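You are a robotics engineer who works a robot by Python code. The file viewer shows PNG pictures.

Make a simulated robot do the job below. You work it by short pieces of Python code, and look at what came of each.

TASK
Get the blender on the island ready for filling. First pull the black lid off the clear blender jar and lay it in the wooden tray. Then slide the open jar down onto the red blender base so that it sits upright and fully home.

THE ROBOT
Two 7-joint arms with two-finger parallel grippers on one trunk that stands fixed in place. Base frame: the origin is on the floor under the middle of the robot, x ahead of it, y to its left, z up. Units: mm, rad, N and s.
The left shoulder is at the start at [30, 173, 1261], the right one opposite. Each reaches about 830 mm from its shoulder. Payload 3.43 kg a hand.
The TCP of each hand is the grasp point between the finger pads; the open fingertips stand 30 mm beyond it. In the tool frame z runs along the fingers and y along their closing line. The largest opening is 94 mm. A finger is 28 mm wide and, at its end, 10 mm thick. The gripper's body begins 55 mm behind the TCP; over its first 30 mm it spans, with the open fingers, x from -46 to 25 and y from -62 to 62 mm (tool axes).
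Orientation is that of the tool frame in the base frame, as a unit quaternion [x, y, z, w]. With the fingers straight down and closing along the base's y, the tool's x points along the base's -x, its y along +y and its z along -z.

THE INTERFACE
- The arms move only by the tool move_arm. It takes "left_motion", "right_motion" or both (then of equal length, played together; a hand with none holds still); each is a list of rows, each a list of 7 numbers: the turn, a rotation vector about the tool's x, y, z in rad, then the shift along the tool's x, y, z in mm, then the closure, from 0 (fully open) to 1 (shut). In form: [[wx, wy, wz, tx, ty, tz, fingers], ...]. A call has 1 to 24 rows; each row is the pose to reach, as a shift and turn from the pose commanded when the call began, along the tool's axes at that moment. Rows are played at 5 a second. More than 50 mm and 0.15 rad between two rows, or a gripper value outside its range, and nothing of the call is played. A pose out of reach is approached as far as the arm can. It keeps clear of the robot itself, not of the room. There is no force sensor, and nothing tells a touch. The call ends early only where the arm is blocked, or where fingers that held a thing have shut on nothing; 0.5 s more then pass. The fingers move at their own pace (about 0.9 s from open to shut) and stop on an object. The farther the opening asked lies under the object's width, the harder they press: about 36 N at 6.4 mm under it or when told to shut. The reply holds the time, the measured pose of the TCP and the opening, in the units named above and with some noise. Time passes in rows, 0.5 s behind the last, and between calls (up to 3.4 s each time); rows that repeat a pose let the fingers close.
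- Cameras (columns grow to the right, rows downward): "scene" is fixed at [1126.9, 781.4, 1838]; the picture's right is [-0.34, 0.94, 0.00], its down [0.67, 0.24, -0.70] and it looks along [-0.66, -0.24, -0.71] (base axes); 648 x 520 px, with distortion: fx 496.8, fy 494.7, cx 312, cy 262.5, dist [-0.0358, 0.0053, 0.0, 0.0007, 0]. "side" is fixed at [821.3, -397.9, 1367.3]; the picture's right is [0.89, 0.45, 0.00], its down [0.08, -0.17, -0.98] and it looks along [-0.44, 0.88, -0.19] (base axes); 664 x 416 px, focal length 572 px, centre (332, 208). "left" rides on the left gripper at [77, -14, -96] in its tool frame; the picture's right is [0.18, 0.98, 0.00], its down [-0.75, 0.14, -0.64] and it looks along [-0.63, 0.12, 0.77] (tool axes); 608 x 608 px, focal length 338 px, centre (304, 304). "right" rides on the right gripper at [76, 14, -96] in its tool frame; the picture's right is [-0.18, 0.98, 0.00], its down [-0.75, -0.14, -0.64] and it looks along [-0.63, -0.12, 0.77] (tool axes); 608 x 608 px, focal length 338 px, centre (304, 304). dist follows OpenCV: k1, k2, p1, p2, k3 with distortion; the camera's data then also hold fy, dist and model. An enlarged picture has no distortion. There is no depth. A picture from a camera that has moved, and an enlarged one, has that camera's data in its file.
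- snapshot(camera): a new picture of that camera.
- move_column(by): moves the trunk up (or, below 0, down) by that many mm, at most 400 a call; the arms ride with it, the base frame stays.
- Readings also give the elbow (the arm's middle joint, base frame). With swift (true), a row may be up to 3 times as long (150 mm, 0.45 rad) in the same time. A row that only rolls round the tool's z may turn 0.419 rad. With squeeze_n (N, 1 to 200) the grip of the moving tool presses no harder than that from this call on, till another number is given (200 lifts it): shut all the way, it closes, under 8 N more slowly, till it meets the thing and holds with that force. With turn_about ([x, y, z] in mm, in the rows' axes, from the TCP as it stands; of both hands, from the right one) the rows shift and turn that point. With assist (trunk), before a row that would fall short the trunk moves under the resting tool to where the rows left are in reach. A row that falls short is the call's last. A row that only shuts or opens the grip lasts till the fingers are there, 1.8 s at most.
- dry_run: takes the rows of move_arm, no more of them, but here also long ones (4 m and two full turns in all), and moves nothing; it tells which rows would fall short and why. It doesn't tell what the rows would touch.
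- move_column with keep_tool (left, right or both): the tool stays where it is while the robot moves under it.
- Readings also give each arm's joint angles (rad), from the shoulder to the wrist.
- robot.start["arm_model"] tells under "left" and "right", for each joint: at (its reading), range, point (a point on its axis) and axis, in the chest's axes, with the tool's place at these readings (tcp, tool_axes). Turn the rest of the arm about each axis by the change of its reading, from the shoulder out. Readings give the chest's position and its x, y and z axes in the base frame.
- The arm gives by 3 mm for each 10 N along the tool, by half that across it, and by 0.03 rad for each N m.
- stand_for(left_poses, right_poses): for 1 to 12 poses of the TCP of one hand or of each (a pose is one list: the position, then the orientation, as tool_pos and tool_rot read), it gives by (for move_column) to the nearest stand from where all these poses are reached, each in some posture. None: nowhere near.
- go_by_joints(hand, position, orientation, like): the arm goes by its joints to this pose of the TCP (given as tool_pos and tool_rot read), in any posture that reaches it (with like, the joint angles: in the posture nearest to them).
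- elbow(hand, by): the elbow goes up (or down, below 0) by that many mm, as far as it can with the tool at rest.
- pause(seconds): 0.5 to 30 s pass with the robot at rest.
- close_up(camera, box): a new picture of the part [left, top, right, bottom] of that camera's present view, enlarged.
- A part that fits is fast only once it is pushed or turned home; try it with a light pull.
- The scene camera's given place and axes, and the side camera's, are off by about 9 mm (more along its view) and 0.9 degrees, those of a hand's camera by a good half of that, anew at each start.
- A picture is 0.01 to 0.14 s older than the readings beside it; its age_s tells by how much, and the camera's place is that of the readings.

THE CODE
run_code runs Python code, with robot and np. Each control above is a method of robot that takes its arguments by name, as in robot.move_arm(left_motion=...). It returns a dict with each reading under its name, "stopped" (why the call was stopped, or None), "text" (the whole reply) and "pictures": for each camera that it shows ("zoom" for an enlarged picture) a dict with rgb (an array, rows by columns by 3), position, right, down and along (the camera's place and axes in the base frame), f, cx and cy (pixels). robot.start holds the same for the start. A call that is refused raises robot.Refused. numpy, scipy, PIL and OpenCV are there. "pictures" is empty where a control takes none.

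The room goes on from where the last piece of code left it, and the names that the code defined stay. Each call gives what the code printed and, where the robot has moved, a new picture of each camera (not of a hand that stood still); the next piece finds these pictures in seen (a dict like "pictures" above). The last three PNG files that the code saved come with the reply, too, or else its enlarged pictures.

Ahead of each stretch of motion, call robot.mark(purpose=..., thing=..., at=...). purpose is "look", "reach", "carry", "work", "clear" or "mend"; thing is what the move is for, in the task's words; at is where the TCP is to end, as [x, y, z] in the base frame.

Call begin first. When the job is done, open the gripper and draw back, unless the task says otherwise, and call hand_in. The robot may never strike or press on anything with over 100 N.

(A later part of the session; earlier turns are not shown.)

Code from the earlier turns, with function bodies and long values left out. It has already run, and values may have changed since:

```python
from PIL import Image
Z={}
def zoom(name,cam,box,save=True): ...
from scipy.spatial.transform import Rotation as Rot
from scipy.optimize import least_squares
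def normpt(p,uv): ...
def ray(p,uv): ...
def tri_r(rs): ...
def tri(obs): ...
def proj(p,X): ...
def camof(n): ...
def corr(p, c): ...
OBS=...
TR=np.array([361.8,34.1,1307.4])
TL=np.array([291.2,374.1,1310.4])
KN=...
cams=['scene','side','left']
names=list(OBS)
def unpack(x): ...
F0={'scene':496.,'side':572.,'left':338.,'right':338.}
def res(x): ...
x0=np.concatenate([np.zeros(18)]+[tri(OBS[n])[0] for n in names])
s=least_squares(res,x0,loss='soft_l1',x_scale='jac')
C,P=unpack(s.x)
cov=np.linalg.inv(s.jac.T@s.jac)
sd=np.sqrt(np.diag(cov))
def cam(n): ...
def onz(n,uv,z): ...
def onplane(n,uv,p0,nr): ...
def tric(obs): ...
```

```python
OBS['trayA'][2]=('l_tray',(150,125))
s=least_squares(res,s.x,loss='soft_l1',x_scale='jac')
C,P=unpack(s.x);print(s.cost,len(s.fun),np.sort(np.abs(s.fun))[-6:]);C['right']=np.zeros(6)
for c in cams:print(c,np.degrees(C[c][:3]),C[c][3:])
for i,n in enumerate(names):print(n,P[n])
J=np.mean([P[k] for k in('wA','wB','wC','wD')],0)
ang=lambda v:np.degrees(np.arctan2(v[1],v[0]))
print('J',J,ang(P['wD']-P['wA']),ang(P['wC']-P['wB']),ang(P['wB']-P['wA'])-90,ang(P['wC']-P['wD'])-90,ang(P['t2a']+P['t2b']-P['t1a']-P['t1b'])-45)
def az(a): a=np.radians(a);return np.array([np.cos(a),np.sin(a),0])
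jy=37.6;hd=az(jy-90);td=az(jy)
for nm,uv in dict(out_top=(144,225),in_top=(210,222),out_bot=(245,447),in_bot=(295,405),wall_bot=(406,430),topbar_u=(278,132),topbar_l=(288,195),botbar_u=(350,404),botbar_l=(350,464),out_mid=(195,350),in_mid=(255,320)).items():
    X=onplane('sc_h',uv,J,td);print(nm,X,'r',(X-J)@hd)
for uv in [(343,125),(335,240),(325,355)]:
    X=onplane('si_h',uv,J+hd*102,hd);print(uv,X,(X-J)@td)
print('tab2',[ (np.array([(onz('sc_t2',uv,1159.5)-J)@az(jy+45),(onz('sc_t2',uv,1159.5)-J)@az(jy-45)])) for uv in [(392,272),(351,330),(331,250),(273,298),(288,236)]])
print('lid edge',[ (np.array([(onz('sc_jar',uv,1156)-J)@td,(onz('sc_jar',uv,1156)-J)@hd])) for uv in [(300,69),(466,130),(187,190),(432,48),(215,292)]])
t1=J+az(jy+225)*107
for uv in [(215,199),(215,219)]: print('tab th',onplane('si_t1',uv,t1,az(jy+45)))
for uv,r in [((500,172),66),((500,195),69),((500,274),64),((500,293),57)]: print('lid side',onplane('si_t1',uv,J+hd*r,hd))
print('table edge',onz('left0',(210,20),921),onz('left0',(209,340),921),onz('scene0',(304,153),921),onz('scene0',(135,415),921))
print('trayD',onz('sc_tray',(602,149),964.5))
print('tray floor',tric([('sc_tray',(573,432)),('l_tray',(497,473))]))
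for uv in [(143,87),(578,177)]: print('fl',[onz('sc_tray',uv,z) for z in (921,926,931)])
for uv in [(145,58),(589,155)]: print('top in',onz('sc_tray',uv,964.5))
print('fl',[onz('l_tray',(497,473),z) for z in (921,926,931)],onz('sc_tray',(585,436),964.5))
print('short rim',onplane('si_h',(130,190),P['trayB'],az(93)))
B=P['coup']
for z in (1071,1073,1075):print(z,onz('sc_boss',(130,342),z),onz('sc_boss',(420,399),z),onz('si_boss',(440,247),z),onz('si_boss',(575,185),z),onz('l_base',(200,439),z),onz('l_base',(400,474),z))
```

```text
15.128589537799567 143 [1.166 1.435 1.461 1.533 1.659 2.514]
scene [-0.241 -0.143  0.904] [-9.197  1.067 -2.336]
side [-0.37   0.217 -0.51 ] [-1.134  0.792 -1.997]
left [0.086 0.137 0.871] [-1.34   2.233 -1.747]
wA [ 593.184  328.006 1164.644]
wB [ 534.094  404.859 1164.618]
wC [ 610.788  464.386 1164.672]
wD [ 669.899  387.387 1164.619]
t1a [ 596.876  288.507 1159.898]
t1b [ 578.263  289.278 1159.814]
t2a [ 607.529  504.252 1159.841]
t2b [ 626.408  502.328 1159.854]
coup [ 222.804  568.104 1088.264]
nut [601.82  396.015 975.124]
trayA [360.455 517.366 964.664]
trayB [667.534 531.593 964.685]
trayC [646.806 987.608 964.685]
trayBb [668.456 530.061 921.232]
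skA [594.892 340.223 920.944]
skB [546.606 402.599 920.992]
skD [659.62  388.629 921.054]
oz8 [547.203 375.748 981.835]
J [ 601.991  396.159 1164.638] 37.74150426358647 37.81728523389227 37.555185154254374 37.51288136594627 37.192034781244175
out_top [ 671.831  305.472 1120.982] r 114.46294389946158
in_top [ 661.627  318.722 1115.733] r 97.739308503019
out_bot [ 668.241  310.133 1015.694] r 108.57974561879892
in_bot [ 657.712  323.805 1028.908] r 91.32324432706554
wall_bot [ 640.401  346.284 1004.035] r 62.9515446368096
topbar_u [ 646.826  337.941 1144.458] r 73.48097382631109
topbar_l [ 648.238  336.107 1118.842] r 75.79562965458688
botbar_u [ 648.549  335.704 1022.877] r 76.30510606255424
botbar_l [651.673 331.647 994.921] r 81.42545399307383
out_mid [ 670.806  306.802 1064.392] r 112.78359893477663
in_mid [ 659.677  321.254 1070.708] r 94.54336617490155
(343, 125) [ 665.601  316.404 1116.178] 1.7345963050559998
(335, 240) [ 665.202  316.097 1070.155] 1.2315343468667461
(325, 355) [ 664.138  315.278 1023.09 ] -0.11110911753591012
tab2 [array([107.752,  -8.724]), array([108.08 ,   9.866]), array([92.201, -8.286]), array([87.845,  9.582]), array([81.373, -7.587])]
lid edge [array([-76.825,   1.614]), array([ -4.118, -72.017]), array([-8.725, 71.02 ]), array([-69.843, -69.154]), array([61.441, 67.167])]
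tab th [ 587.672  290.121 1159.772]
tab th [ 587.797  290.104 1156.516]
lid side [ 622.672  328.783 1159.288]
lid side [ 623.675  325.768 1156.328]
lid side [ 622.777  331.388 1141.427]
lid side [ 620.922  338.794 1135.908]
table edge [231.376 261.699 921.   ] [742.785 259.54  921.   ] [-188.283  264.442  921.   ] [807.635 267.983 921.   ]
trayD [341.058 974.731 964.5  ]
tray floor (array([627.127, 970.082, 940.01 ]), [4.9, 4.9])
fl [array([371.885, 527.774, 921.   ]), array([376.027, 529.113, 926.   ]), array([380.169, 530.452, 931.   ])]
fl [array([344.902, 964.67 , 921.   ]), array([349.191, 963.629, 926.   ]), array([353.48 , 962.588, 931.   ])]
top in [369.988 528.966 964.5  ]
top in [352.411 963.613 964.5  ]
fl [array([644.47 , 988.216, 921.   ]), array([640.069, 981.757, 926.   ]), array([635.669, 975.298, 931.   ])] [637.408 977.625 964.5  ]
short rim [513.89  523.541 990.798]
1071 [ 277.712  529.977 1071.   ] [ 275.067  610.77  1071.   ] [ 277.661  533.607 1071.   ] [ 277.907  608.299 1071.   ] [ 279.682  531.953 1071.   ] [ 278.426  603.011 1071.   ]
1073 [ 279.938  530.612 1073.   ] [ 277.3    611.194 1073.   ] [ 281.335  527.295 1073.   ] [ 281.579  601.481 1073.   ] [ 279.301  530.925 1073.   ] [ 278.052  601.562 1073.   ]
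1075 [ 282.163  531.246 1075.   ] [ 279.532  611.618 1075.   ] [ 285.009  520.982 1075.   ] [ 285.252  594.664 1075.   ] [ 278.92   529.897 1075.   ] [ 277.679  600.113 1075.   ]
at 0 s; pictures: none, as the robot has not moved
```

```python
AM=robot.start['arm_model']
def fk(h,q,chest=np.array([0,0,1260.8])):
    m=AM[h];R=np.eye(3);t=np.zeros(3);pts=[]
    for i in range(7):
        p=np.array(m['point'][i]);a=np.array(m['axis'][i]);a=a/np.linalg.norm(a)
        pts.append(R@p+t+chest)
        Ri=Rot.from_rotvec(a*(q[i]-m['at'][i])).as_matrix()
        t=R@(p-Ri@p)+t;R=R@Ri
    T=np.array(m['tool_axes']).T
    return R@np.array(m['tcp'])+t+chest,R@T,np.array(pts)
def ik(h,p,R,q0,w=3.):
    lo,hi=np.array(AM[h]['range']).T
    def f(q):
        a,b,_=fk(h,q);return np.concatenate([a-p,300*Rot.from_matrix(R.T@b).as_rotvec(),w*(q-q0)])
    s=least_squares(f,np.clip(q0,lo+1e-3,hi-1e-3),bounds=(lo,hi));return s.x,np.linalg.norm(s.fun[:6])
def Rz(a): return Rot.from_euler('z',a,degrees=True).as_matrix()
def Rax(ax,a): return Rot.from_rotvec(np.array(ax)/np.linalg.norm(ax)*np.radians(a)).as_matrix()
UP=np.array([0,0,1.])
def frame(z,x): 
    z=z/np.linalg.norm(z);x=x-z*(x@z);x=x/np.linalg.norm(x);return np.stack([x,np.cross(z,x),z],1)
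J0=np.array([602.,396.2,0])
RR=frame(td,-(UP+hd*np.tan(np.radians(3.0))))
pR=J0+hd*103.5-td*14+UP*1070
tdir=az(jy+45);lf=az(jy-45)
RL=frame(lf,tdir)
pL=J0+tdir*109-lf*14+UP*1158
by=1.5
Rd=Rz(by-(jy-90))
B0=np.array([222.8,568.1,0])
pR2=B0+Rd@(pR-J0)+UP*151;RR2=Rd@RR
psi=80
RL2=Rax(az(psi+90),12)@Rax(az(psi),12)@frame(az(psi),az(psi+90));pL2=np.array([425,760,992.])
q=lambda R:list(Rot.from_matrix(R).as_quat())
print(pR,pR2,pL)
print(robot.stand_for(left_poses=[list(pL)+q(RL),list(pL2)+q(RL2)],right_poses=[list(pR)+q(RR),list(pR2)+q(RR2),list(pR2+UP*40)+q(RR2)])['text'])
CMD={'left':(np.array([291.2,374.1,1310.4]),np.diag([-1.,1,-1])),'right':(np.array([361.8,34.1,1307.4]),np.diag([-1.,1,-1]))}
def row(h,p,R,g):
    p0,R0=CMD[h];return [float(v) for v in list(Rot.from_matrix(R0.T@R).as_rotvec())+list(R0.T@(p-p0))+[g]]
print(robot.dry_run(right_motion=[row('right',pR-td*100,RR,0.6),row('right',pR,RR,0.6),row('right',pR+UP*100,RR,0.6),row('right',pR2+UP*40,RR2,0.6),row('right',pR2,RR2,0.6)])['text'])
print(robot.dry_run(left_motion=[row('left',pL-lf*50,RL,0.6),row('left',pL,RL,0.6),row('left',pL+UP*50,RL,0.6),row('left',pL2+UP*120,RL2,0.6),row('left',pL2,RL2,0.6)])['text'])
def interp(a,b,n):
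    (p0,R0),(p1,R1)=a,b;rv=Rot.from_matrix(R0.T@R1).as_rotvec()
    return [(p0+(p1-p0)*t,R0@Rot.from_rotvec(rv*t).as_matrix()) for t in np.arange(1,n+1)/n]
for h,wps in (('right',[(pR-td*100,RR),(pR,RR),(pR+UP*100,RR),(pR2+UP*40,RR2),(pR2,RR2)]),('left',[(pL-lf*50,RL),(pL,RL),(pL+UP*50,RL),(pL2+UP*120,RL2),(pL2,RL2)])):
    qq=np.array(AM[h]['at']);cur=CMD[h]
    for w in wps:
        for p,R in interp(cur,w,20): qq,e=ik(h,p,R,qq)
        cur=w;pts=fk(h,qq)[2];print(h,qq,round(e,2),pts[3].round(),pts[5].round())
```

```text
[ 654.058  305.656 1070.   ] [ 326.631  556.814 1221.   ] [ 602.155  506.095 1158.   ]
by: None
right hand would fall short: row 4 (row 4: the arm would meet the other arm; short by 47.0 mm and 0.105 rad; another posture of the arm reaches the last pose; with assist the robot looks for a place from which the rows are in reach)
every row is in reach
right [-1.217  1.917 -1.084  1.412  0.406 -0.963  0.865] 0.01 [ 162.  122. 1236.] [ 412.  120. 1070.]
right [-0.843  1.993 -1.19   0.621  0.522 -0.557  0.591] 0.02 [ 247.   58. 1192.] [ 492.  181. 1070.]
right [-1.005  1.782 -1.168  0.905  0.24  -0.571  0.839] 0.0 [ 225.   86. 1269.] [ 492.  181. 1170.]
right [-1.329  1.706 -1.036  0.714 -0.424 -0.87   1.333] 0.02 [ 136.  130. 1306.] [ 332.  352. 1261.]
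right [-1.311  1.771 -1.012  0.696 -0.364 -0.878  1.255] 0.0 [ 139.  131. 1284.] [ 332.  352. 1221.]
left [ 1.601  1.424  1.493  1.533 -2.862 -0.201 -0.488] 0.02 [  56.  490. 1193.] [ 349.  539. 1158.]
left [ 1.443  1.43   1.47   1.372 -2.862 -0.207 -0.48 ] 0.0 [ 106.  481. 1193.] [ 399.  532. 1158.]
left [ 1.448  1.31   1.473  1.416 -2.817 -0.174 -0.407] 0.0 [ 103.  488. 1231.] [ 399.  532. 1208.]
left [ 0.545  0.963 -0.531  1.275 -2.246  0.715  0.964] 0.02 [ 262.  380. 1355.] [ 390.  563. 1155.]
left [ 0.663  1.275 -0.493  1.016 -2.233  0.764  1.028] 0.0 [ 270.  391. 1249.] [ 390.  563. 1035.]
at 0 s; pictures: scene, side
```

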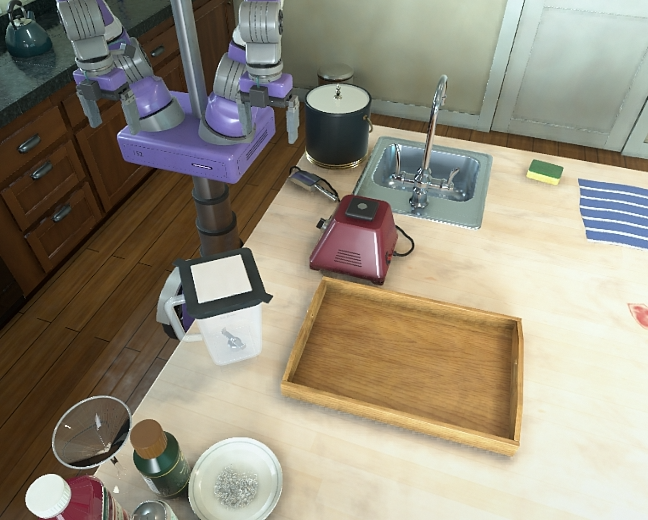

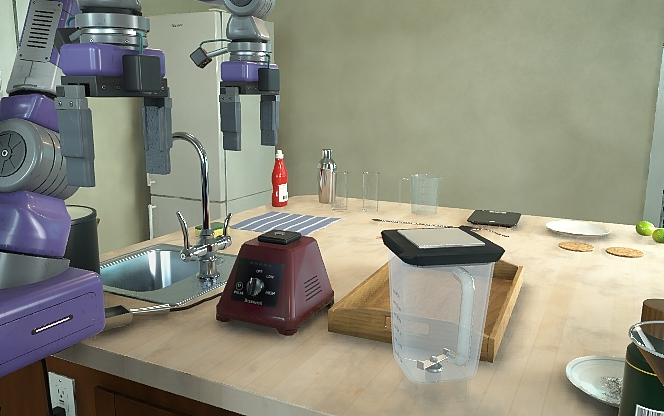

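```python
print('faucet top',tric([('scene0',(443,77)),('side0',(184,135))]),'faucet foot',tric([('scene0',(418,203)),('side0',(207,276))]))
print('bucket',onz('scene0',(336,168),921),[onz('scene0',(338,97),z) for z in (1080,1110)],'glass',[onz('scene0',(92,431),z) for z in (1060,1100)],'bottle',onz('scene0',(170,485),921))
for nm,kw in (('L',dict(left_poses=[list(pL)+q(RL),list(pL2)+q(RL2)])),('R1',dict(right_poses=[list(pR)+q(RR)])),('R2',dict(right_poses=[list(pR2)+q(RR2)]))):
    print(nm,robot.stand_for(**kw)['text'])
rng=np.random.default_rng(0)
def sols(h,p,R,n=60):
    lo,hi=np.array(AM[h]['range']).T;out=[]
    for i in range(n):
        qq,e=ik(h,p,R,rng.uniform(lo,hi),w=0.3)
        if e<0.2: out.append(qq)
    return sorted(out,key=lambda a:(np.sign(a[5]),fk(h,a)[2][3][0]))
for h,p,R in (('left',pL,RL),('left',pL2,RL2),('right',pR,RR),('right',pR2,RR2)):
    print(h,p)
    for a in sols(h,p,R,30): print('  ',a,fk(h,a)[2][3].round())
```

```text
faucet top (array([-113.271,  675.583, 1271.55 ]), [5.1, 5.1]) faucet foot (array([-50.498, 672.13 , 921.485]), [3.2, 3.2])
bucket [-139.313  391.303  921.   ] [array([-298.852,  343.98 , 1080.   ]), array([-242.278,  360.963, 1110.   ])] glass [array([ 906.392,  292.391, 1060.   ]), array([ 917.994,  317.102, 1100.   ])] bottle [905.285 406.676 921.   ]
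L by: -100.0
R1 by: -200.0
R2 by: None
left [ 602.155  506.095 1158.   ]
   [ 1.443  1.43   1.47   1.372 -2.862 -0.207 -0.48 ] [ 106.  481. 1193.]
   [ 1.443  1.43   1.47   1.372 -2.862 -0.207 -0.48 ] [ 106.  481. 1193.]
   [ 1.439  1.396  1.425  1.372 -2.664 -0.22  -0.64 ] [ 107.  483. 1202.]
   [ 1.438  1.388  1.414  1.372 -2.619 -0.225 -0.675] [ 107.  483. 1204.]
   [-1.716 -1.327 -1.811  1.373 -2.332 -0.266 -0.892] [ 110.  485. 1221.]
   [ 1.416  1.294  1.284  1.372 -2.208 -0.294 -0.977] [ 112.  486. 1230.]
   [-1.772 -1.181 -2.031  1.373 -1.893 -0.41  -1.152] [ 122.  485. 1262.]
   [ 1.246  1.024  0.804  1.372 -1.592 -0.614 -1.223] [ 146.  473. 1308.]
   [-1.898 -1.021 -2.344  1.373 -1.587 -0.618 -1.224] [ 147.  472. 1309.]
   [ 1.179  2.059  2.472  1.372  1.401 -0.792  0.704] [ 164.  381. 1050.]
   [ 1.104  0.931  0.53   1.372 -1.419 -0.775 -1.207] [ 171.  456. 1336.]
   [ 0.897  0.871  0.176  1.372 -1.242 -0.955 -1.149] [ 203.  429. 1360.]
   [ 0.832  0.865  0.069  1.372 -1.193 -1.005 -1.127] [ 212.  421. 1364.]
   [ 0.293  1.065 -0.896  1.372 -0.687 -1.43  -0.802] [ 302.  325. 1351.]
   [1.446 1.466 1.518 1.372 0.044 0.201 2.855] [ 105.  479. 1183.]
   [ 1.446  1.55   1.627  1.372 -0.477  0.22  -3.002] [ 105.  473. 1161.]
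   [ 1.446  1.55   1.627  1.372 -0.477  0.221 -3.002] [ 105.  473. 1161.]
   [ 1.446  1.55   1.627  1.372 -0.477  0.221 -3.002] [ 105.  473. 1161.]
   [ 1.443  1.589  1.677  1.372 -0.671  0.243 -2.851] [ 106.  469. 1151.]
   [1.43  1.346 1.358 1.372 0.726 0.251 2.31 ] [ 109.  485. 1216.]
   [1.383 1.209 1.155 1.372 1.183 0.38  2.02 ] [ 119.  485. 1254.]
   [1.333 1.122 1.008 1.372 1.371 0.481 1.946] [ 129.  482. 1279.]
   [1.314 1.096 0.958 1.372 1.422 0.515 1.934] [ 133.  480. 1287.]
   [1.267 1.044 0.85  1.372 1.515 0.585 1.92 ] [ 142.  475. 1302.]
left [425. 760. 992.]
   [ 1.379  1.763  1.639  1.015 -0.381 -1.046  3.002] [ 125.  439. 1101.]
   [ 1.379  1.763  1.639  1.015 -0.381 -1.046  3.002] [ 125.  439. 1101.]
   [-1.829 -1.466 -2.086  1.016  0.017 -1.106 -2.914] [ 142.  464. 1172.]
   [ 1.245  2.059  2.308  1.016 -0.781 -0.853  2.645] [ 149.  384. 1045.]
   [ 0.751  1.241 -0.295  1.016  0.803 -0.838 -2.202] [ 254.  408. 1252.]
   [ 0.599  1.315 -0.649  1.016  0.993 -0.7   -2.045] [ 281.  378. 1244.]
   [ 0.447  1.945 -2.012  1.016 -2.423 -0.063  2.699] [ 292.  289. 1108.]
   [ 1.378  1.683  1.488  1.016  2.862  1.074 -0.046] [ 126.  449. 1119.]
   [ 1.245  2.059  2.308  1.016  2.361  0.853 -0.497] [ 149.  384. 1045.]
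   [ 1.245  2.059  2.308  1.016  2.361  0.853 -0.497] [ 149.  384. 1045.]
   [ 1.17   1.31   0.631  1.016 -2.852  1.071  0.479] [ 174.  461. 1215.]
   [-1.993 -1.295 -2.566  1.016 -2.819  1.063  0.509] [ 178.  459. 1220.]
   [ 1.026  1.241  0.295  1.016 -2.656  1.008  0.657] [ 203.  447. 1238.]
   [ 0.888  1.221  0.     1.016 -2.495  0.932  0.802] [ 229.  430. 1249.]
   [ 0.611  1.306 -0.619  1.016 -2.165  0.713  1.084] [ 279.  380. 1245.]
   [ 0.443  1.937 -1.994  1.016  0.576  0.057 -0.317] [ 293.  289. 1110.]
   [ 0.503  1.408 -0.919  1.016 -1.997  0.575  1.212] [ 298.  353. 1228.]
right [ 654.058  305.656 1070.   ]
   [-0.696  1.831 -0.53   0.62   0.141 -0.633  0.202] [ 275.   35. 1217.]
   [-0.672  1.819 -0.451  0.62   0.095 -0.637  0.155] [ 278.   31. 1218.]
   [-0.642  1.807 -0.357  0.62   0.04  -0.639  0.099] [ 282.   26. 1219.]
   [-0.612  1.797 -0.261  0.62  -0.017 -0.639  0.042] [ 286.   21. 1219.]
   [-0.604  1.796 -0.238  0.62  -0.03  -0.639  0.028] [ 287.   20. 1219.]
   [-0.592  1.793 -0.201  0.62  -0.052 -0.639  0.006] [ 289.   18. 1219.]
   [-0.578  1.79  -0.158  0.62  -0.077 -0.638 -0.019] [ 290.   15. 1219.]
   [-0.541  1.787 -0.048  0.62  -0.141 -0.634 -0.085] [ 294.    9. 1217.]
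   [-0.489  1.788  0.106  0.62  -0.231 -0.623 -0.176] [ 300.    1. 1214.]
   [-0.449  1.795  0.227  0.62  -0.301 -0.612 -0.248] [ 303.   -6. 1210.]
   [-0.385  1.816  0.426  0.62  -0.417 -0.587 -0.366] [ 307.  -16. 1202.]
   [-0.373  1.821  0.464  0.62  -0.438 -0.582 -0.388] [ 308.  -17. 1200.]
   [-0.293  1.875  0.751  0.62  -0.602 -0.531 -0.556] [ 310.  -29. 1184.]
   [-0.863  2.059 -1.408  0.62  -2.5    0.516 -2.427] [ 240.   60. 1180.]
   [-0.76   1.878 -0.766  0.62  -2.862  0.615 -2.798] [ 264.   46. 1211.]
   [-0.461  1.792  0.188  0.62   2.862  0.615  2.917] [ 302.   -4. 1211.]
   [-0.212  1.982  1.153  0.62   2.315  0.437  2.357] [ 307.  -38. 1159.]
   [-0.277  1.89   0.816  0.62   2.502  0.517  2.549] [ 310.  -31. 1180.]
right [ 326.631  556.814 1221.   ]
   [-1.345  1.84  -1.226  0.696 -0.209 -0.902  1.357] [ 131.  135. 1270.]
   [-1.287  1.737 -0.897  0.696 -0.448 -0.861  1.201] [ 145.  129. 1291.]
   [-1.283  1.732 -0.879  0.696 -0.461 -0.858  1.193] [ 146.  128. 1292.]
   [-0.936  1.611  0.211  0.696 -1.27  -0.551  0.797] [ 214.   90. 1306.]
   [-0.908  1.618  0.29   0.696 -1.336 -0.522  0.781] [ 219.   87. 1303.]
   [-0.668  2.059  1.871  0.695  2.016 -0.293  2.152] [ 237.   69. 1198.]
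   [-0.668  2.059  1.871  0.695  2.016 -0.293  2.152] [ 237.   69. 1198.]
   [-0.668  2.059  1.871  0.695  2.016 -0.293  2.152] [ 237.   69. 1198.]
   [-0.771  1.695  0.735  0.695 -1.785 -0.353  0.777] [ 240.   73. 1280.]
   [-0.718  1.755  0.958  0.695 -2.112 -0.273  0.881] [ 247.   68. 1265.]
   [-0.685  1.811  1.138  0.695 -2.482 -0.22   1.071] [ 249.   65. 1251.]
   [-0.718  1.756  0.96   0.695  1.025  0.272 -2.258] [ 247.   68. 1265.]
   [-0.7    1.782  1.048  0.695  0.858  0.244 -2.179] [ 248.   66. 1258.]
   [-0.654  1.912  1.433  0.695 -0.176  0.192 -1.525] [ 249.   64. 1228.]
at 0 s; pictures: scene, side
```

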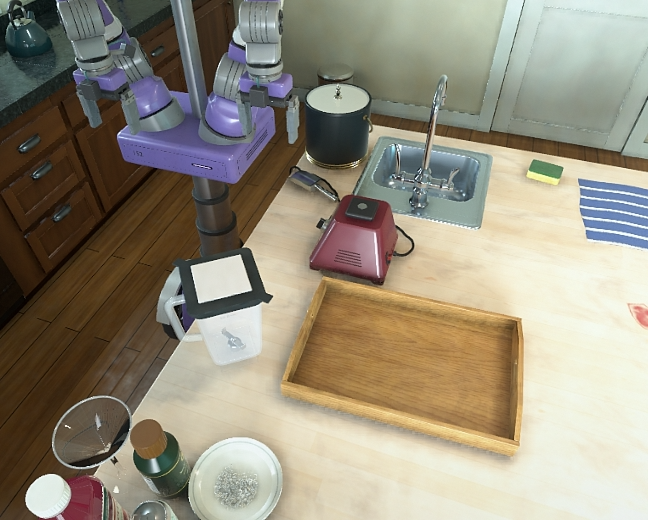

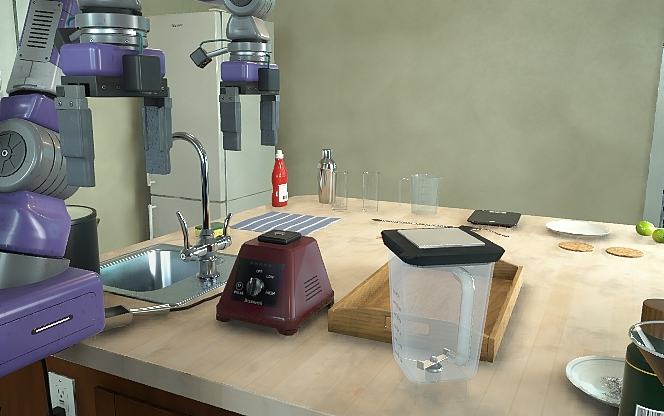

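```python
preR=pR-td*90;preL=pL-lf*70
qR,e=ik('right',preR,RR,np.array([-0.55,1.5,0.0,1.3,-0.15,-1.0,-0.1]),w=1);print(qR,e)
qL,e=ik('left',preL,RL,np.array([1.1,0.85,0.3,1.55,-1.3,-0.95,-1.15]),w=1);print(qL,e)
for h,q1 in (('right',qR),('left',qL)):
    q0=np.array(AM[h]['at'])
    for t in np.linspace(0,1,11):
        p,R,pts=fk(h,q0+(q1-q0)*t);print(h,p.round(),'tip',(p+30*R[:,2]).round(),'cam',(p+R@[77,0,-96]).round(),'elb',pts[3].round(),'wr',pts[5].round())
r=robot.dry_run(right_motion=[row('right',preR,RR,0.6)]);print({k:v for k,v in r.items() if k!='pictures'})
```

```text
[-0.532  1.486 -0.039  1.358 -0.118 -1.067 -0.154] 0.0007503161393066346
[ 1.115  0.775  0.308  1.588 -1.323 -1.006 -1.236] 0.0008350655553757194
right [ 362.   34. 1308.] tip [ 362.   34. 1278.] cam [ 285.   34. 1404.] elb [ 154. -177. 1560.] wr [ 362.   34. 1512.]
right [ 401.   80. 1275.] tip [ 403.   84. 1246.] cam [ 316.   61. 1362.] elb [ 180. -156. 1548.] wr [ 383.   52. 1477.]
right [ 438.  123. 1245.] tip [ 443.  131. 1217.] cam [ 347.   87. 1319.] elb [ 203. -135. 1532.] wr [ 402.   69. 1439.]
right [ 472.  162. 1217.] tip [ 480.  173. 1190.] cam [ 376.  112. 1275.] elb [ 225. -115. 1513.] wr [ 418.   84. 1398.]
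right [ 503.  195. 1191.] tip [ 514.  210. 1167.] cam [ 403.  135. 1230.] elb [ 245.  -97. 1491.] wr [ 430.   97. 1355.]
right [ 530.  222. 1167.] tip [ 544.  239. 1146.] cam [ 428.  156. 1186.] elb [ 263.  -80. 1466.] wr [ 438.  107. 1310.]
right [ 553.  242. 1145.] tip [ 569.  260. 1127.] cam [ 451.  173. 1143.] elb [ 279.  -64. 1438.] wr [ 443.  116. 1263.]
right [ 571.  254. 1124.] tip [ 589.  274. 1111.] cam [ 471.  186. 1101.] elb [ 291.  -49. 1408.] wr [ 444.  122. 1215.]
right [ 582.  260. 1105.] tip [ 603.  280. 1096.] cam [ 487.  194. 1062.] elb [ 301.  -37. 1377.] wr [ 440.  125. 1167.]
right [ 586.  259. 1087.] tip [ 609.  278. 1082.] cam [ 498.  198. 1026.] elb [ 307.  -26. 1344.] wr [ 432.  127. 1118.]
right [ 583.  251. 1070.] tip [ 607.  269. 1070.] cam [504. 195. 993.] elb [ 310.  -17. 1309.] wr [ 420.  126. 1070.]
left [ 291.  374. 1310.] tip [ 291.  374. 1280.] cam [ 214.  374. 1406.] elb [   9.  286. 1564.] wr [ 291.  374. 1515.]
left [ 340.  413. 1291.] tip [ 343.  417. 1261.] cam [ 252.  409. 1377.] elb [  39.  291. 1563.] wr [ 314.  385. 1492.]
left [ 386.  449. 1273.] tip [ 394.  457. 1245.] cam [ 289.  447. 1349.] elb [  67.  300. 1557.] wr [ 335.  399. 1465.]
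left [ 430.  480. 1256.] tip [ 441.  489. 1230.] cam [ 326.  484. 1323.] elb [  93.  313. 1547.] wr [ 351.  415. 1434.]
left [ 469.  503. 1238.] tip [ 485.  513. 1215.] cam [ 362.  518. 1296.] elb [ 116.  329. 1532.] wr [ 363.  434. 1400.]
left [ 503.  518. 1220.] tip [ 522.  527. 1199.] cam [ 394.  546. 1270.] elb [ 134.  347. 1514.] wr [ 371.  453. 1363.]
left [ 529.  526. 1202.] tip [ 552.  534. 1185.] cam [ 421.  568. 1243.] elb [ 148.  368. 1492.] wr [ 372.  473. 1323.]
left [ 546.  528. 1186.] tip [ 572.  533. 1172.] cam [ 442.  584. 1218.] elb [ 157.  389. 1467.] wr [ 369.  492. 1283.]
left [ 553.  525. 1173.] tip [ 581.  527. 1163.] cam [ 454.  594. 1195.] elb [ 160.  411. 1440.] wr [ 361.  511. 1241.]
left [ 549.  520. 1163.] tip [ 578.  519. 1158.] cam [ 456.  600. 1175.] elb [ 157.  431. 1411.] wr [ 347.  527. 1199.]
left [ 533.  515. 1158.] tip [ 562.  511. 1158.] cam [ 447.  604. 1158.] elb [ 150.  450. 1380.] wr [ 329.  542. 1158.]
{'stopped': None, 'text': 'every row is in reach', 'every row is in reach': ''}
at 0 s; pictures: scene, side
```

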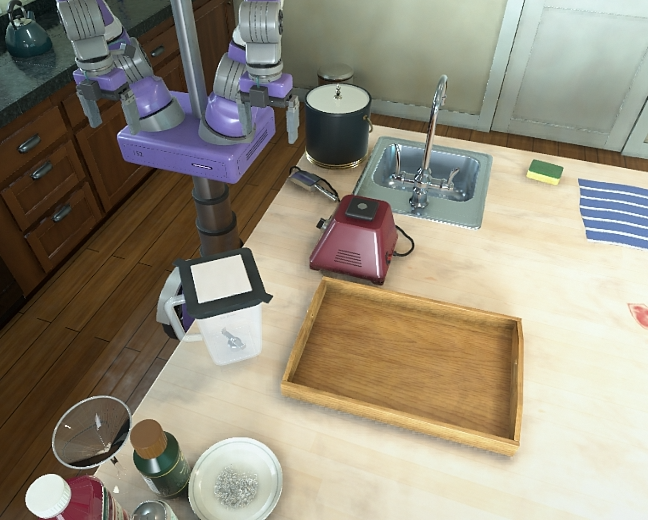

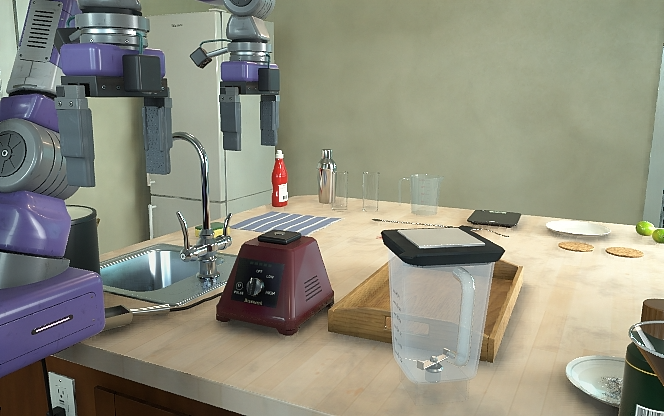

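```python
def boxpts(x,y,z,st=7):
    g=[np.linspace(a,b,max(2,int(abs(b-a)/st)+1)) for a,b in (x,y,z)]
    return np.stack(np.meshgrid(*g),-1).reshape(-1,3)
def handpts(w):
    L=[]
    for s_ in(-1,1):
        L+= [boxpts((-14,14),(s_*w/2,s_*(w/2+10)),(-6,30)),boxpts((-14,14),(s_*w/2,s_*(w/2+17)),(-80,-6))]
    L+=[boxpts((-46,25),(-62,62),(-85,-55)),boxpts((-46,35),(-62,62),(-120,-85)),boxpts((55,100),(-35,35),(-125,-80)),boxpts((-45,45),(-45,45),(-170,-120),12)]
    return np.concatenate(L)
def dbox(X,c,Rb,hs):
    d=np.abs((X-c)@Rb)-hs;return np.linalg.norm(np.maximum(d,0),axis=1)+np.minimum(d.max(1),0)
OB={'lid':(J0+UP*1152,Rz(jy),np.array([71,71,12])),'tabs':(J0+UP*1158,Rz(jy+45),np.array([108,10,2])),'jar':(J0+UP*1035,Rz(jy),np.array([62,62,115])),'handle':(J0+hd*88+UP*1070,Rz(jy),np.array([10,27,72])),
'basetop':(B0+UP*1005,Rz(by),np.array([62,62,84])),'basemid':(B0+UP*965,Rz(by),np.array([80,90,45])),'baselow':(B0+UP*940,Rz(by),np.array([92,95,22]))}
def clear(p,R,w,keys=None):
    X=handpts(w)@R.T+p;return {k:int(dbox(X,*OB[k]).min()) for k in (keys or OB)}
preR=pR-td*150;preL=pL-lf*105
qR,e=ik('right',preR,RR,np.array([-0.5,1.35,0.0,1.65,-0.15,-1.25,-0.15]),w=1);print(qR,e)
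qL,e=ik('left',preL,RL,np.array([1.15,0.75,0.3,1.65,-1.3,-1.05,-1.2]),w=1);print(qL,e)
for h,q1 in (('right',qR),('left',qL)):
    q0=np.array(AM[h]['at'])
    for t in np.linspace(0.3,1,8):
        p,R,pts=fk(h,q0+(q1-q0)*t);print(h,p.round(),clear(p,R,94),pts[5].round())
```

```text
[-0.506  1.389 -0.023  1.656 -0.132 -1.267 -0.193] 0.0002989096595946467
[ 1.169  0.726  0.281  1.673 -1.341 -1.075 -1.249] 0.00034806397782413315
right [ 458.  155. 1206.] {'lid': 152, 'tabs': 142, 'jar': 165, 'handle': 217, 'basetop': 343, 'basemid': 346, 'baselow': 366} [ 405.   75. 1387.]
right [ 483.  185. 1179.] {'lid': 113, 'tabs': 104, 'jar': 125, 'handle': 178, 'basetop': 323, 'basemid': 321, 'baselow': 339} [ 412.   84. 1342.]
right [ 504.  209. 1155.] {'lid': 83, 'tabs': 76, 'jar': 93, 'handle': 147, 'basetop': 312, 'basemid': 305, 'baselow': 320} [ 415.   91. 1297.]
right [ 522.  225. 1133.] {'lid': 63, 'tabs': 59, 'jar': 72, 'handle': 126, 'basetop': 308, 'basemid': 296, 'baselow': 308} [ 415.   95. 1250.]
right [ 534.  233. 1114.] {'lid': 51, 'tabs': 55, 'jar': 59, 'handle': 110, 'basetop': 307, 'basemid': 293, 'baselow': 301} [ 410.   97. 1204.]
right [ 541.  234. 1097.] {'lid': 52, 'tabs': 60, 'jar': 54, 'handle': 104, 'basetop': 308, 'basemid': 290, 'baselow': 298} [ 402.   96. 1158.]
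right [ 542.  227. 1083.] {'lid': 64, 'tabs': 71, 'jar': 58, 'handle': 110, 'basetop': 313, 'basemid': 289, 'baselow': 293} [ 389.   94. 1113.]
right [ 535.  214. 1070.] {'lid': 82, 'tabs': 86, 'jar': 71, 'handle': 124, 'basetop': 319, 'basemid': 290, 'baselow': 292} [ 373.   89. 1070.]
left [ 420.  485. 1253.] {'lid': 92, 'tabs': 174, 'jar': 109, 'handle': 236, 'basetop': 167, 'basemid': 212, 'baselow': 251} [ 343.  419. 1430.]
left [ 456.  510. 1234.] {'lid': 77, 'tabs': 138, 'jar': 90, 'handle': 218, 'basetop': 170, 'basemid': 211, 'baselow': 244} [ 351.  439. 1396.]
left [ 486.  526. 1216.] {'lid': 75, 'tabs': 110, 'jar': 84, 'handle': 209, 'basetop': 154, 'basemid': 214, 'baselow': 245} [ 354.  459. 1358.]
left [ 508.  534. 1198.] {'lid': 67, 'tabs': 88, 'jar': 80, 'handle': 203, 'basetop': 148, 'basemid': 206, 'baselow': 240} [ 352.  479. 1319.]
left [ 522.  536. 1182.] {'lid': 66, 'tabs': 71, 'jar': 75, 'handle': 198, 'basetop': 132, 'basemid': 186, 'baselow': 223} [ 345.  499. 1279.]
left [ 525.  533. 1169.] {'lid': 64, 'tabs': 61, 'jar': 69, 'handle': 192, 'basetop': 108, 'basemid': 161, 'baselow': 199} [ 333.  517. 1238.]
left [ 518.  526. 1161.] {'lid': 64, 'tabs': 67, 'jar': 65, 'handle': 189, 'basetop': 80, 'basemid': 139, 'baselow': 174} [ 316.  533. 1198.]
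left [ 498.  520. 1158.] {'lid': 65, 'tabs': 90, 'jar': 68, 'handle': 191, 'basetop': 45, 'basemid': 104, 'baselow': 145} [ 295.  546. 1158.]
at 0 s; pictures: none, as the robot has not moved
```

```python
LAST={}
def show(r):
    LAST.update({k:v for k,v in r.items() if k!='pictures'});print(r['stopped'],'|',r['text'])
def meas(h,r=None):
    r=r or LAST;return np.array(r[h+'_tool_pos'],float),Rot.from_quat(r[h+'_tool_rot']).as_matrix()
fl=lambda v:[float(a) for a in v]
preL=pL-lf*95+UP*20
qL,e=ik('left',preL,RL,qL,w=1)
robot.mark(purpose='reach',thing='handle of the clear blender jar',at=fl(pR))
r=robot.go_by_joints(hand='right',position=fl(preR),orientation=fl(q(RR)),like=fl(qR));show(r);CMD['right']=(preR,RR)
if r['stopped'] is None:
    robot.mark(purpose='reach',thing='tab of the black lid',at=fl(pL))
    r=robot.go_by_joints(hand='left',position=fl(preL),orientation=fl(q(RL)),like=fl(qL));show(r);CMD['left']=(preL,RL)
def err(h):
    p,R=meas(h);print(h,'err',p-CMD[h][0],np.degrees(Rot.from_matrix(R@CMD[h][1].T).as_rotvec()))
err('left');err('right')
```

```text
None | time_s: 3.6
left_tool_pos: [291.5, 374.4, 1310.9]
left_tool_rot: [0.0, 1.0, 0.0, 0.0]
left_width: 94.0
left_joint angles: [0.192, -0.173, -0.152, 1.913, -0.37, 1.295, -0.26]
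left_elbow: [8.8, 287.1, 1565.3]
right_tool_pos: [535.7, 214.6, 1070.4]
right_tool_rot: [-0.212, 0.676, 0.246, 0.662]
right_width: 94.0
right_joint angles: [-0.511, 1.386, -0.03, 1.656, -0.134, -1.262, -0.185]
right_elbow: [313.4, -31.6, 1337.9]
trunk travel left (down, up): [-378.0, 32.0]
chest position: [-0.3, -0.1, 1260.8]
chest axes: [[1.0, 0.0, 0.0], [0.0, 1.0, 0.0], [0.0, 0.0, 1.0]]
None | time_s: 7.3
left_tool_pos: [508.7, 518.4, 1177.7]
left_tool_rot: [0.533, 0.465, 0.467, 0.531]
left_width: 94.0
left_joint angles: [1.117, 0.684, 0.244, 1.669, -1.318, -1.068, -1.213]
left_elbow: [138.4, 445.5, 1404.4]
right_tool_pos: [535.3, 213.9, 1069.1]
right_tool_rot: [-0.212, 0.676, 0.246, 0.662]
right_width: 94.0
right_joint angles: [-0.511, 1.388, -0.031, 1.656, -0.134, -1.264, -0.185]
right_elbow: [313.3, -35.7, 1338.1]
trunk travel left (down, up): [-378.0, 32.0]
chest position: [-0.2, -0.1, 1260.9]
chest axes: [[1.0, 0.0, -0.0001], [0.0, 1.0, 0.0], [0.0001, 0.0, 1.0]]
left err [ 0.753  0.069 -0.3  ] [ 0.229 -0.015 -0.167]
right err [ 0.085 -0.234 -0.9  ] [-0.132  0.127  0.197]
at 7 s; pictures: scene, right, left, side
```

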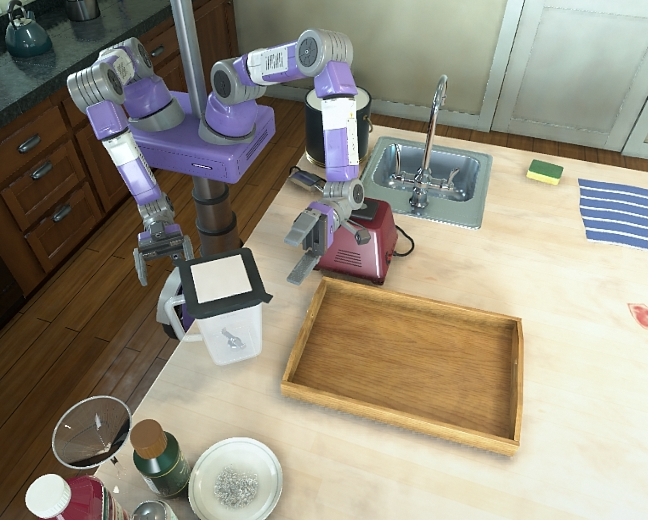

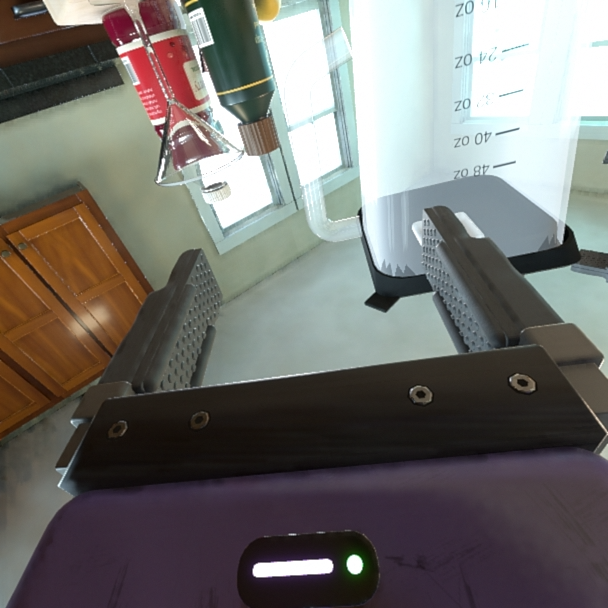

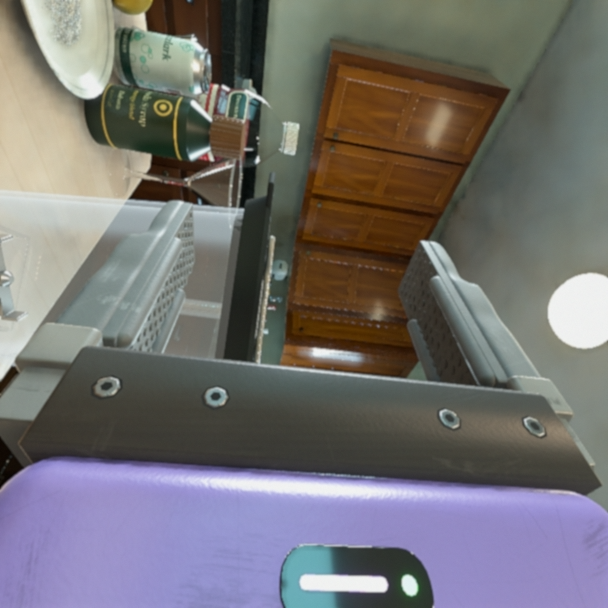

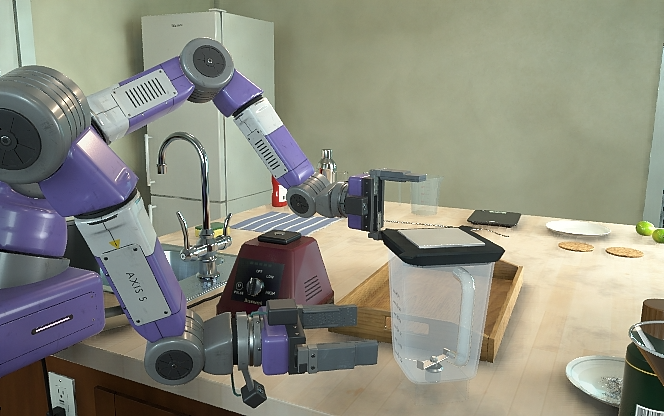

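```python
from PIL import ImageDraw
def tips(h):
    p,R=meas(h);w=LAST[h+'_width']
    return [[p+R@np.array([x,s_*(w/2+y),30]) for x,y in((-14,0),(14,0),(14,10),(-14,10),(-14,0))] for s_ in(-1,1)]
def overlay(n,polys,dots=()):
    im=Image.fromarray(Z[n]['rgb']);d=ImageDraw.Draw(im);c=cam(n)
    for pl in polys: d.line([tuple(v) for v in proj(c,np.array(pl))],fill=(0,255,0),width=1)
    for X in dots:
        u,v=proj(c,X);d.ellipse([u-2,v-2,u+2,v+2],outline=(255,0,0))
    im.save(n+'.png')
tabs=[[J0+s_*tdir*r_+lf*l_+UP*1159.8 for r_,l_ in((94,-9.5),(108,-9.5),(108,9.5),(94,9.5))] for s_ in(-1,1)]
hl=[[J0+hd*r_+UP*z for r_,z in((65,1131),(95,1131),(106,1118),(100.5,1022),(90,1009),(62,1009))]]
zoom('l_tab','left',[215,150,315,250]);overlay('l_tab',[],tabs[1])
zoom('sc_a','scene',[235,225,335,315]);overlay('sc_a',tips('left'),tabs[1])
zoom('si_a','side',[320,285,420,385]);overlay('si_a',tips('right'))
```

```text
l_tab (608, 608, 3) {'position': array([ 422.3,  606.3, 1163.8]), 'right': array([0.024, 0.181, 0.983]), 'down': array([-0.734, -0.664,  0.141]), 'along': array([ 0.679, -0.725,  0.117]), 'f': 2055.6, 'cx': 541.1, 'cy': 936.3, 'age_s': 0.041}
sc_a (520, 648, 3) {'position': array([1126.9,  781.4, 1838. ]), 'right': array([-0.343,  0.939,  0.   ]), 'down': array([ 0.667,  0.244, -0.704]), 'along': array([-0.661, -0.242, -0.71 ]), 'f': 2854.2, 'cx': 479.4, 'cy': 216.4, 'age_s': 0.061}
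si_a (416, 664, 3) {'position': array([ 821.3, -397.9, 1367.3]), 'right': array([0.894, 0.448, 0.   ]), 'down': array([ 0.085, -0.169, -0.982]), 'along': array([-0.44 ,  0.878, -0.189]), 'f': 2377.3, 'cx': 173.9, 'cy': -320.3, 'age_s': 0.079}
at 7 s; pictures: l_tab.png, sc_a.png, si_a.png
```

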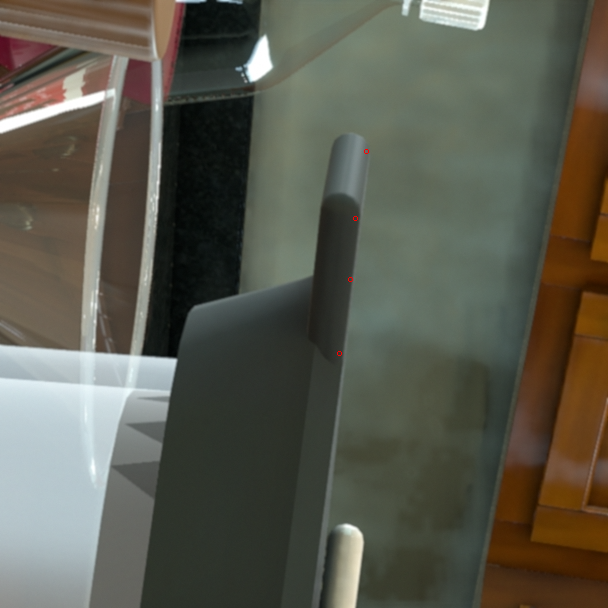

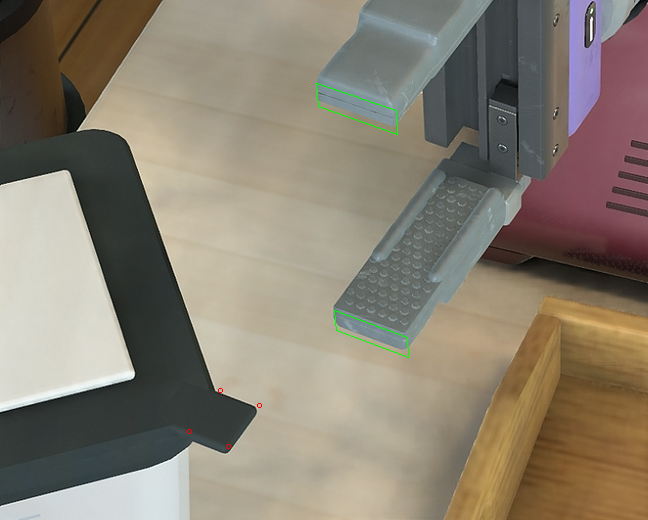

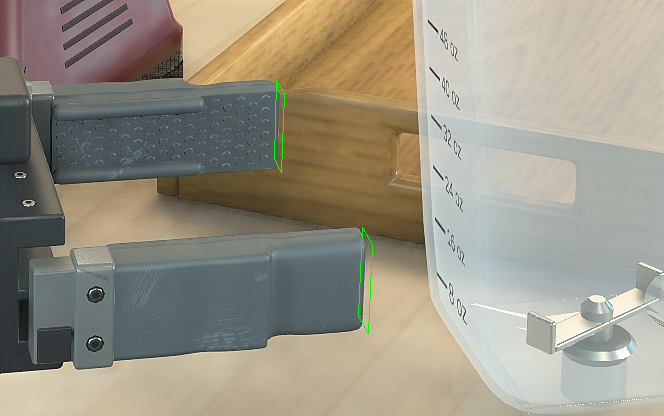

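```python
zoom('r_h','right',[230,10,480,330]);overlay('r_h',hl+tips('right'),tabs[0])
zoom('r_t','right',[340,225,440,325])
zoom('l_lid','left',[140,160,360,380])
```

```text
r_h (608, 608, 3) {'position': array([448.1, 168.5, 992.8]), 'right': array([-0.596,  0.768,  0.234]), 'down': array([-0.395, -0.534,  0.748]), 'along': array([0.699, 0.353, 0.622]), 'f': 642.4, 'cx': 207.1, 'cy': 558.6, 'age_s': 0.05}
r_t (608, 608, 3) {'position': array([448.1, 168.5, 992.8]), 'right': array([-0.596,  0.768,  0.234]), 'down': array([-0.395, -0.534,  0.748]), 'along': array([0.699, 0.353, 0.622]), 'f': 2055.6, 'cx': -218.9, 'cy': 480.3, 'age_s': 0.05}
l_lid (608, 608, 3) {'position': array([ 422.3,  606.3, 1163.8]), 'right': array([0.024, 0.181, 0.983]), 'down': array([-0.734, -0.664,  0.141]), 'along': array([ 0.679, -0.725,  0.117]), 'f': 934.4, 'cx': 453.2, 'cy': 398.0, 'age_s': 0.041}
at 7 s; pictures: r_h.png, r_t.png, l_lid.png
```

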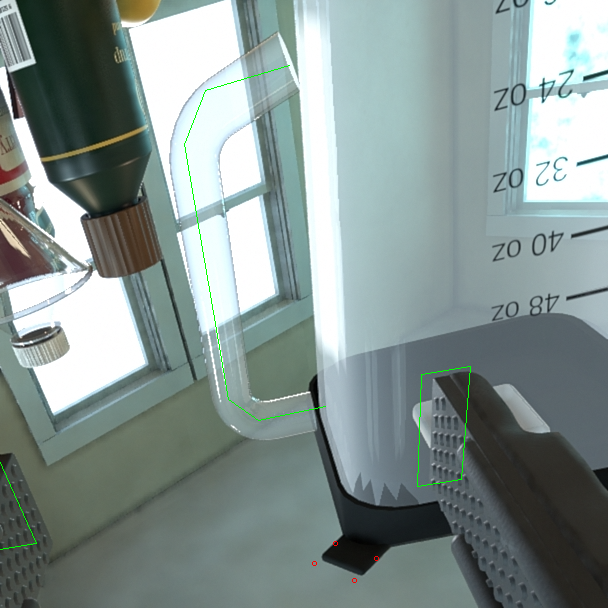

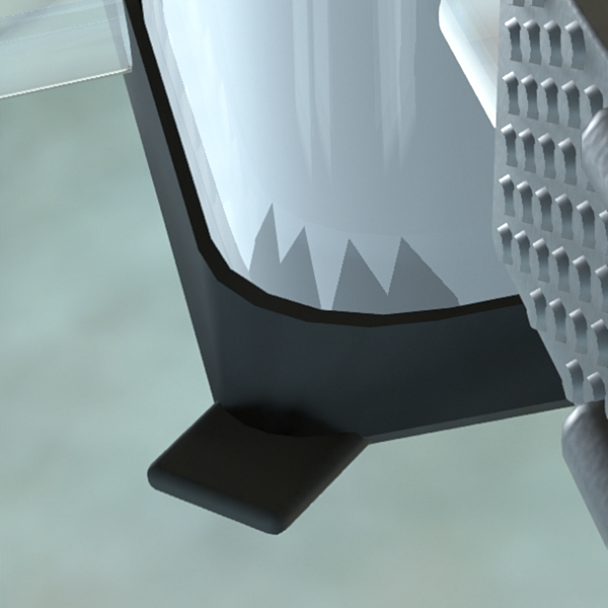

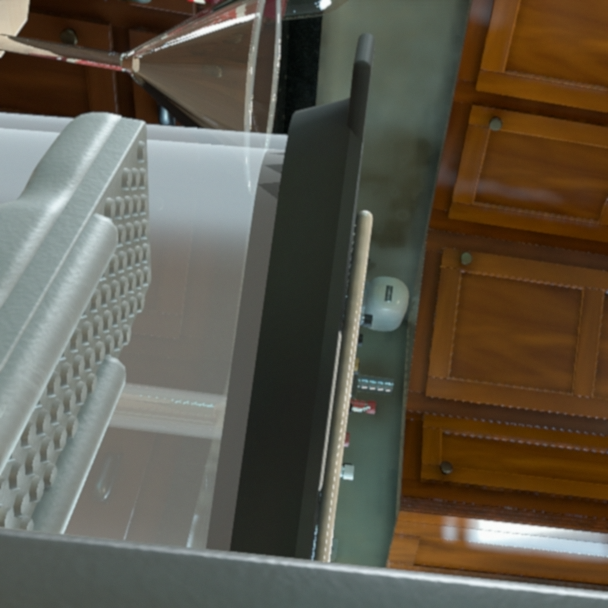

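```python
from scipy.interpolate import PchipInterpolator
G={'left':0.,'right':0.}
gw=lambda w:1-w/94.
def ease(n): t=np.arange(1,n+1)/n;return t*t*(3-2*t)
def line(h,p1,R1,n):
    p0,R0=CMD[h];rv=Rot.from_matrix(R0.T@R1).as_rotvec()
    return [(p0+(p1-p0)*t,R0@Rot.from_rotvec(rv*t).as_matrix()) for t in ease(n)]
def rows(h,path,g):
    gs=g if hasattr(g,'__len__') else [g]*len(path)
    return [row(h,p,R,a) for (p,R),a in zip(path,gs)]
def move(dry=False,kw={},**hs):
    a={h+'_motion':rows(h,*v) for h,v in hs.items()}
    if dry: t=robot.dry_run(**a)['text'];print('dry:',t);return t
    r=robot.move_arm(**a,**kw);show(r)
    for h,(path,g) in hs.items():
        CMD[h]=path[-1];G[h]=a[h+'_motion'][-1][6];err(h)
    return r
mv=dict(right=(line('right',pR,RR,13),gw(36)),left=(line('left',pL,RL,13),list(np.linspace(0,gw(30),13))))
if 'every row' in move(dry=True,**mv):
    robot.mark(purpose='reach',thing='handle of the clear blender jar and tab of the black lid',at=fl(pR))
    move(**mv)
zoom('l_tab2','left',[200,170,400,370]);overlay('l_tab2',tips('left'),tabs[1])
zoom('sc_b','scene',[225,255,315,335]);overlay('sc_b',tips('left'),tabs[1])
zoom('r_h2','right',[180,110,480,410])
```

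```text
dry: every row is in reach
None | time_s: 10.2
left_tool_pos: [601.6, 505.5, 1158.0]
left_tool_rot: [0.532, 0.465, 0.467, 0.532]
left_width: 30.2
left_joint angles: [0.944, 0.88, 0.257, 1.372, -1.281, -0.918, -1.168]
left_elbow: [195.8, 434.4, 1357.3]
right_tool_pos: [653.9, 304.7, 1068.3]
right_tool_rot: [-0.211, 0.676, 0.246, 0.662]
right_width: 36.6
right_joint angles: [-0.525, 1.784, -0.014, 0.628, -0.171, -0.634, -0.098]
right_elbow: [297.0, 5.9, 1217.6]
left joints allow a turn about the tool's z of: [1.92, -4.189]
right joints allow a turn about the tool's z of: [3.84, -3.665]
trunk travel left (down, up): [-378.0, 32.0]
chest position: [-0.3, -0.2, 1260.9]
chest axes: [[1.0, 0.0, 0.0], [0.0, 1.0, 0.0001], [0.0, -0.0001, 1.0]]
right err [-0.158 -0.956 -1.7  ] [-0.056  0.155  0.12 ]
left err [-0.555 -0.595  0.   ] [ 0.107 -0.122 -0.167]
l_tab2 (608, 608, 3) {'position': array([ 517.7,  593.5, 1143.3]), 'right': array([0.021, 0.179, 0.984]), 'down': array([-0.735, -0.664,  0.137]), 'along': array([ 0.678, -0.726,  0.117]), 'f': 1027.8, 'cx': 316.2, 'cy': 407.4, 'age_s': 0.029}
sc_b (520, 648, 3) {'position': array([1126.9,  781.4, 1838. ]), 'right': array([-0.343,  0.939,  0.   ]), 'down': array([ 0.667,  0.244, -0.704]), 'along': array([-0.661, -0.242, -0.71 ]), 'f': 3207.9, 'cx': 595.9, 'cy': 48.3, 'age_s': 0.049}
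r_h2 (608, 608, 3) {'position': array([567.3, 259. , 991.9]), 'right': array([-0.596,  0.768,  0.235]), 'down': array([-0.395, -0.535,  0.747]), 'along': array([0.699, 0.352, 0.622]), 'f': 685.2, 'cx': 251.3, 'cy': 393.2, 'age_s': 0.038}
at 10 s; pictures: scene, right, left, side, l_tab2.png, sc_b.png, r_h2.png
```

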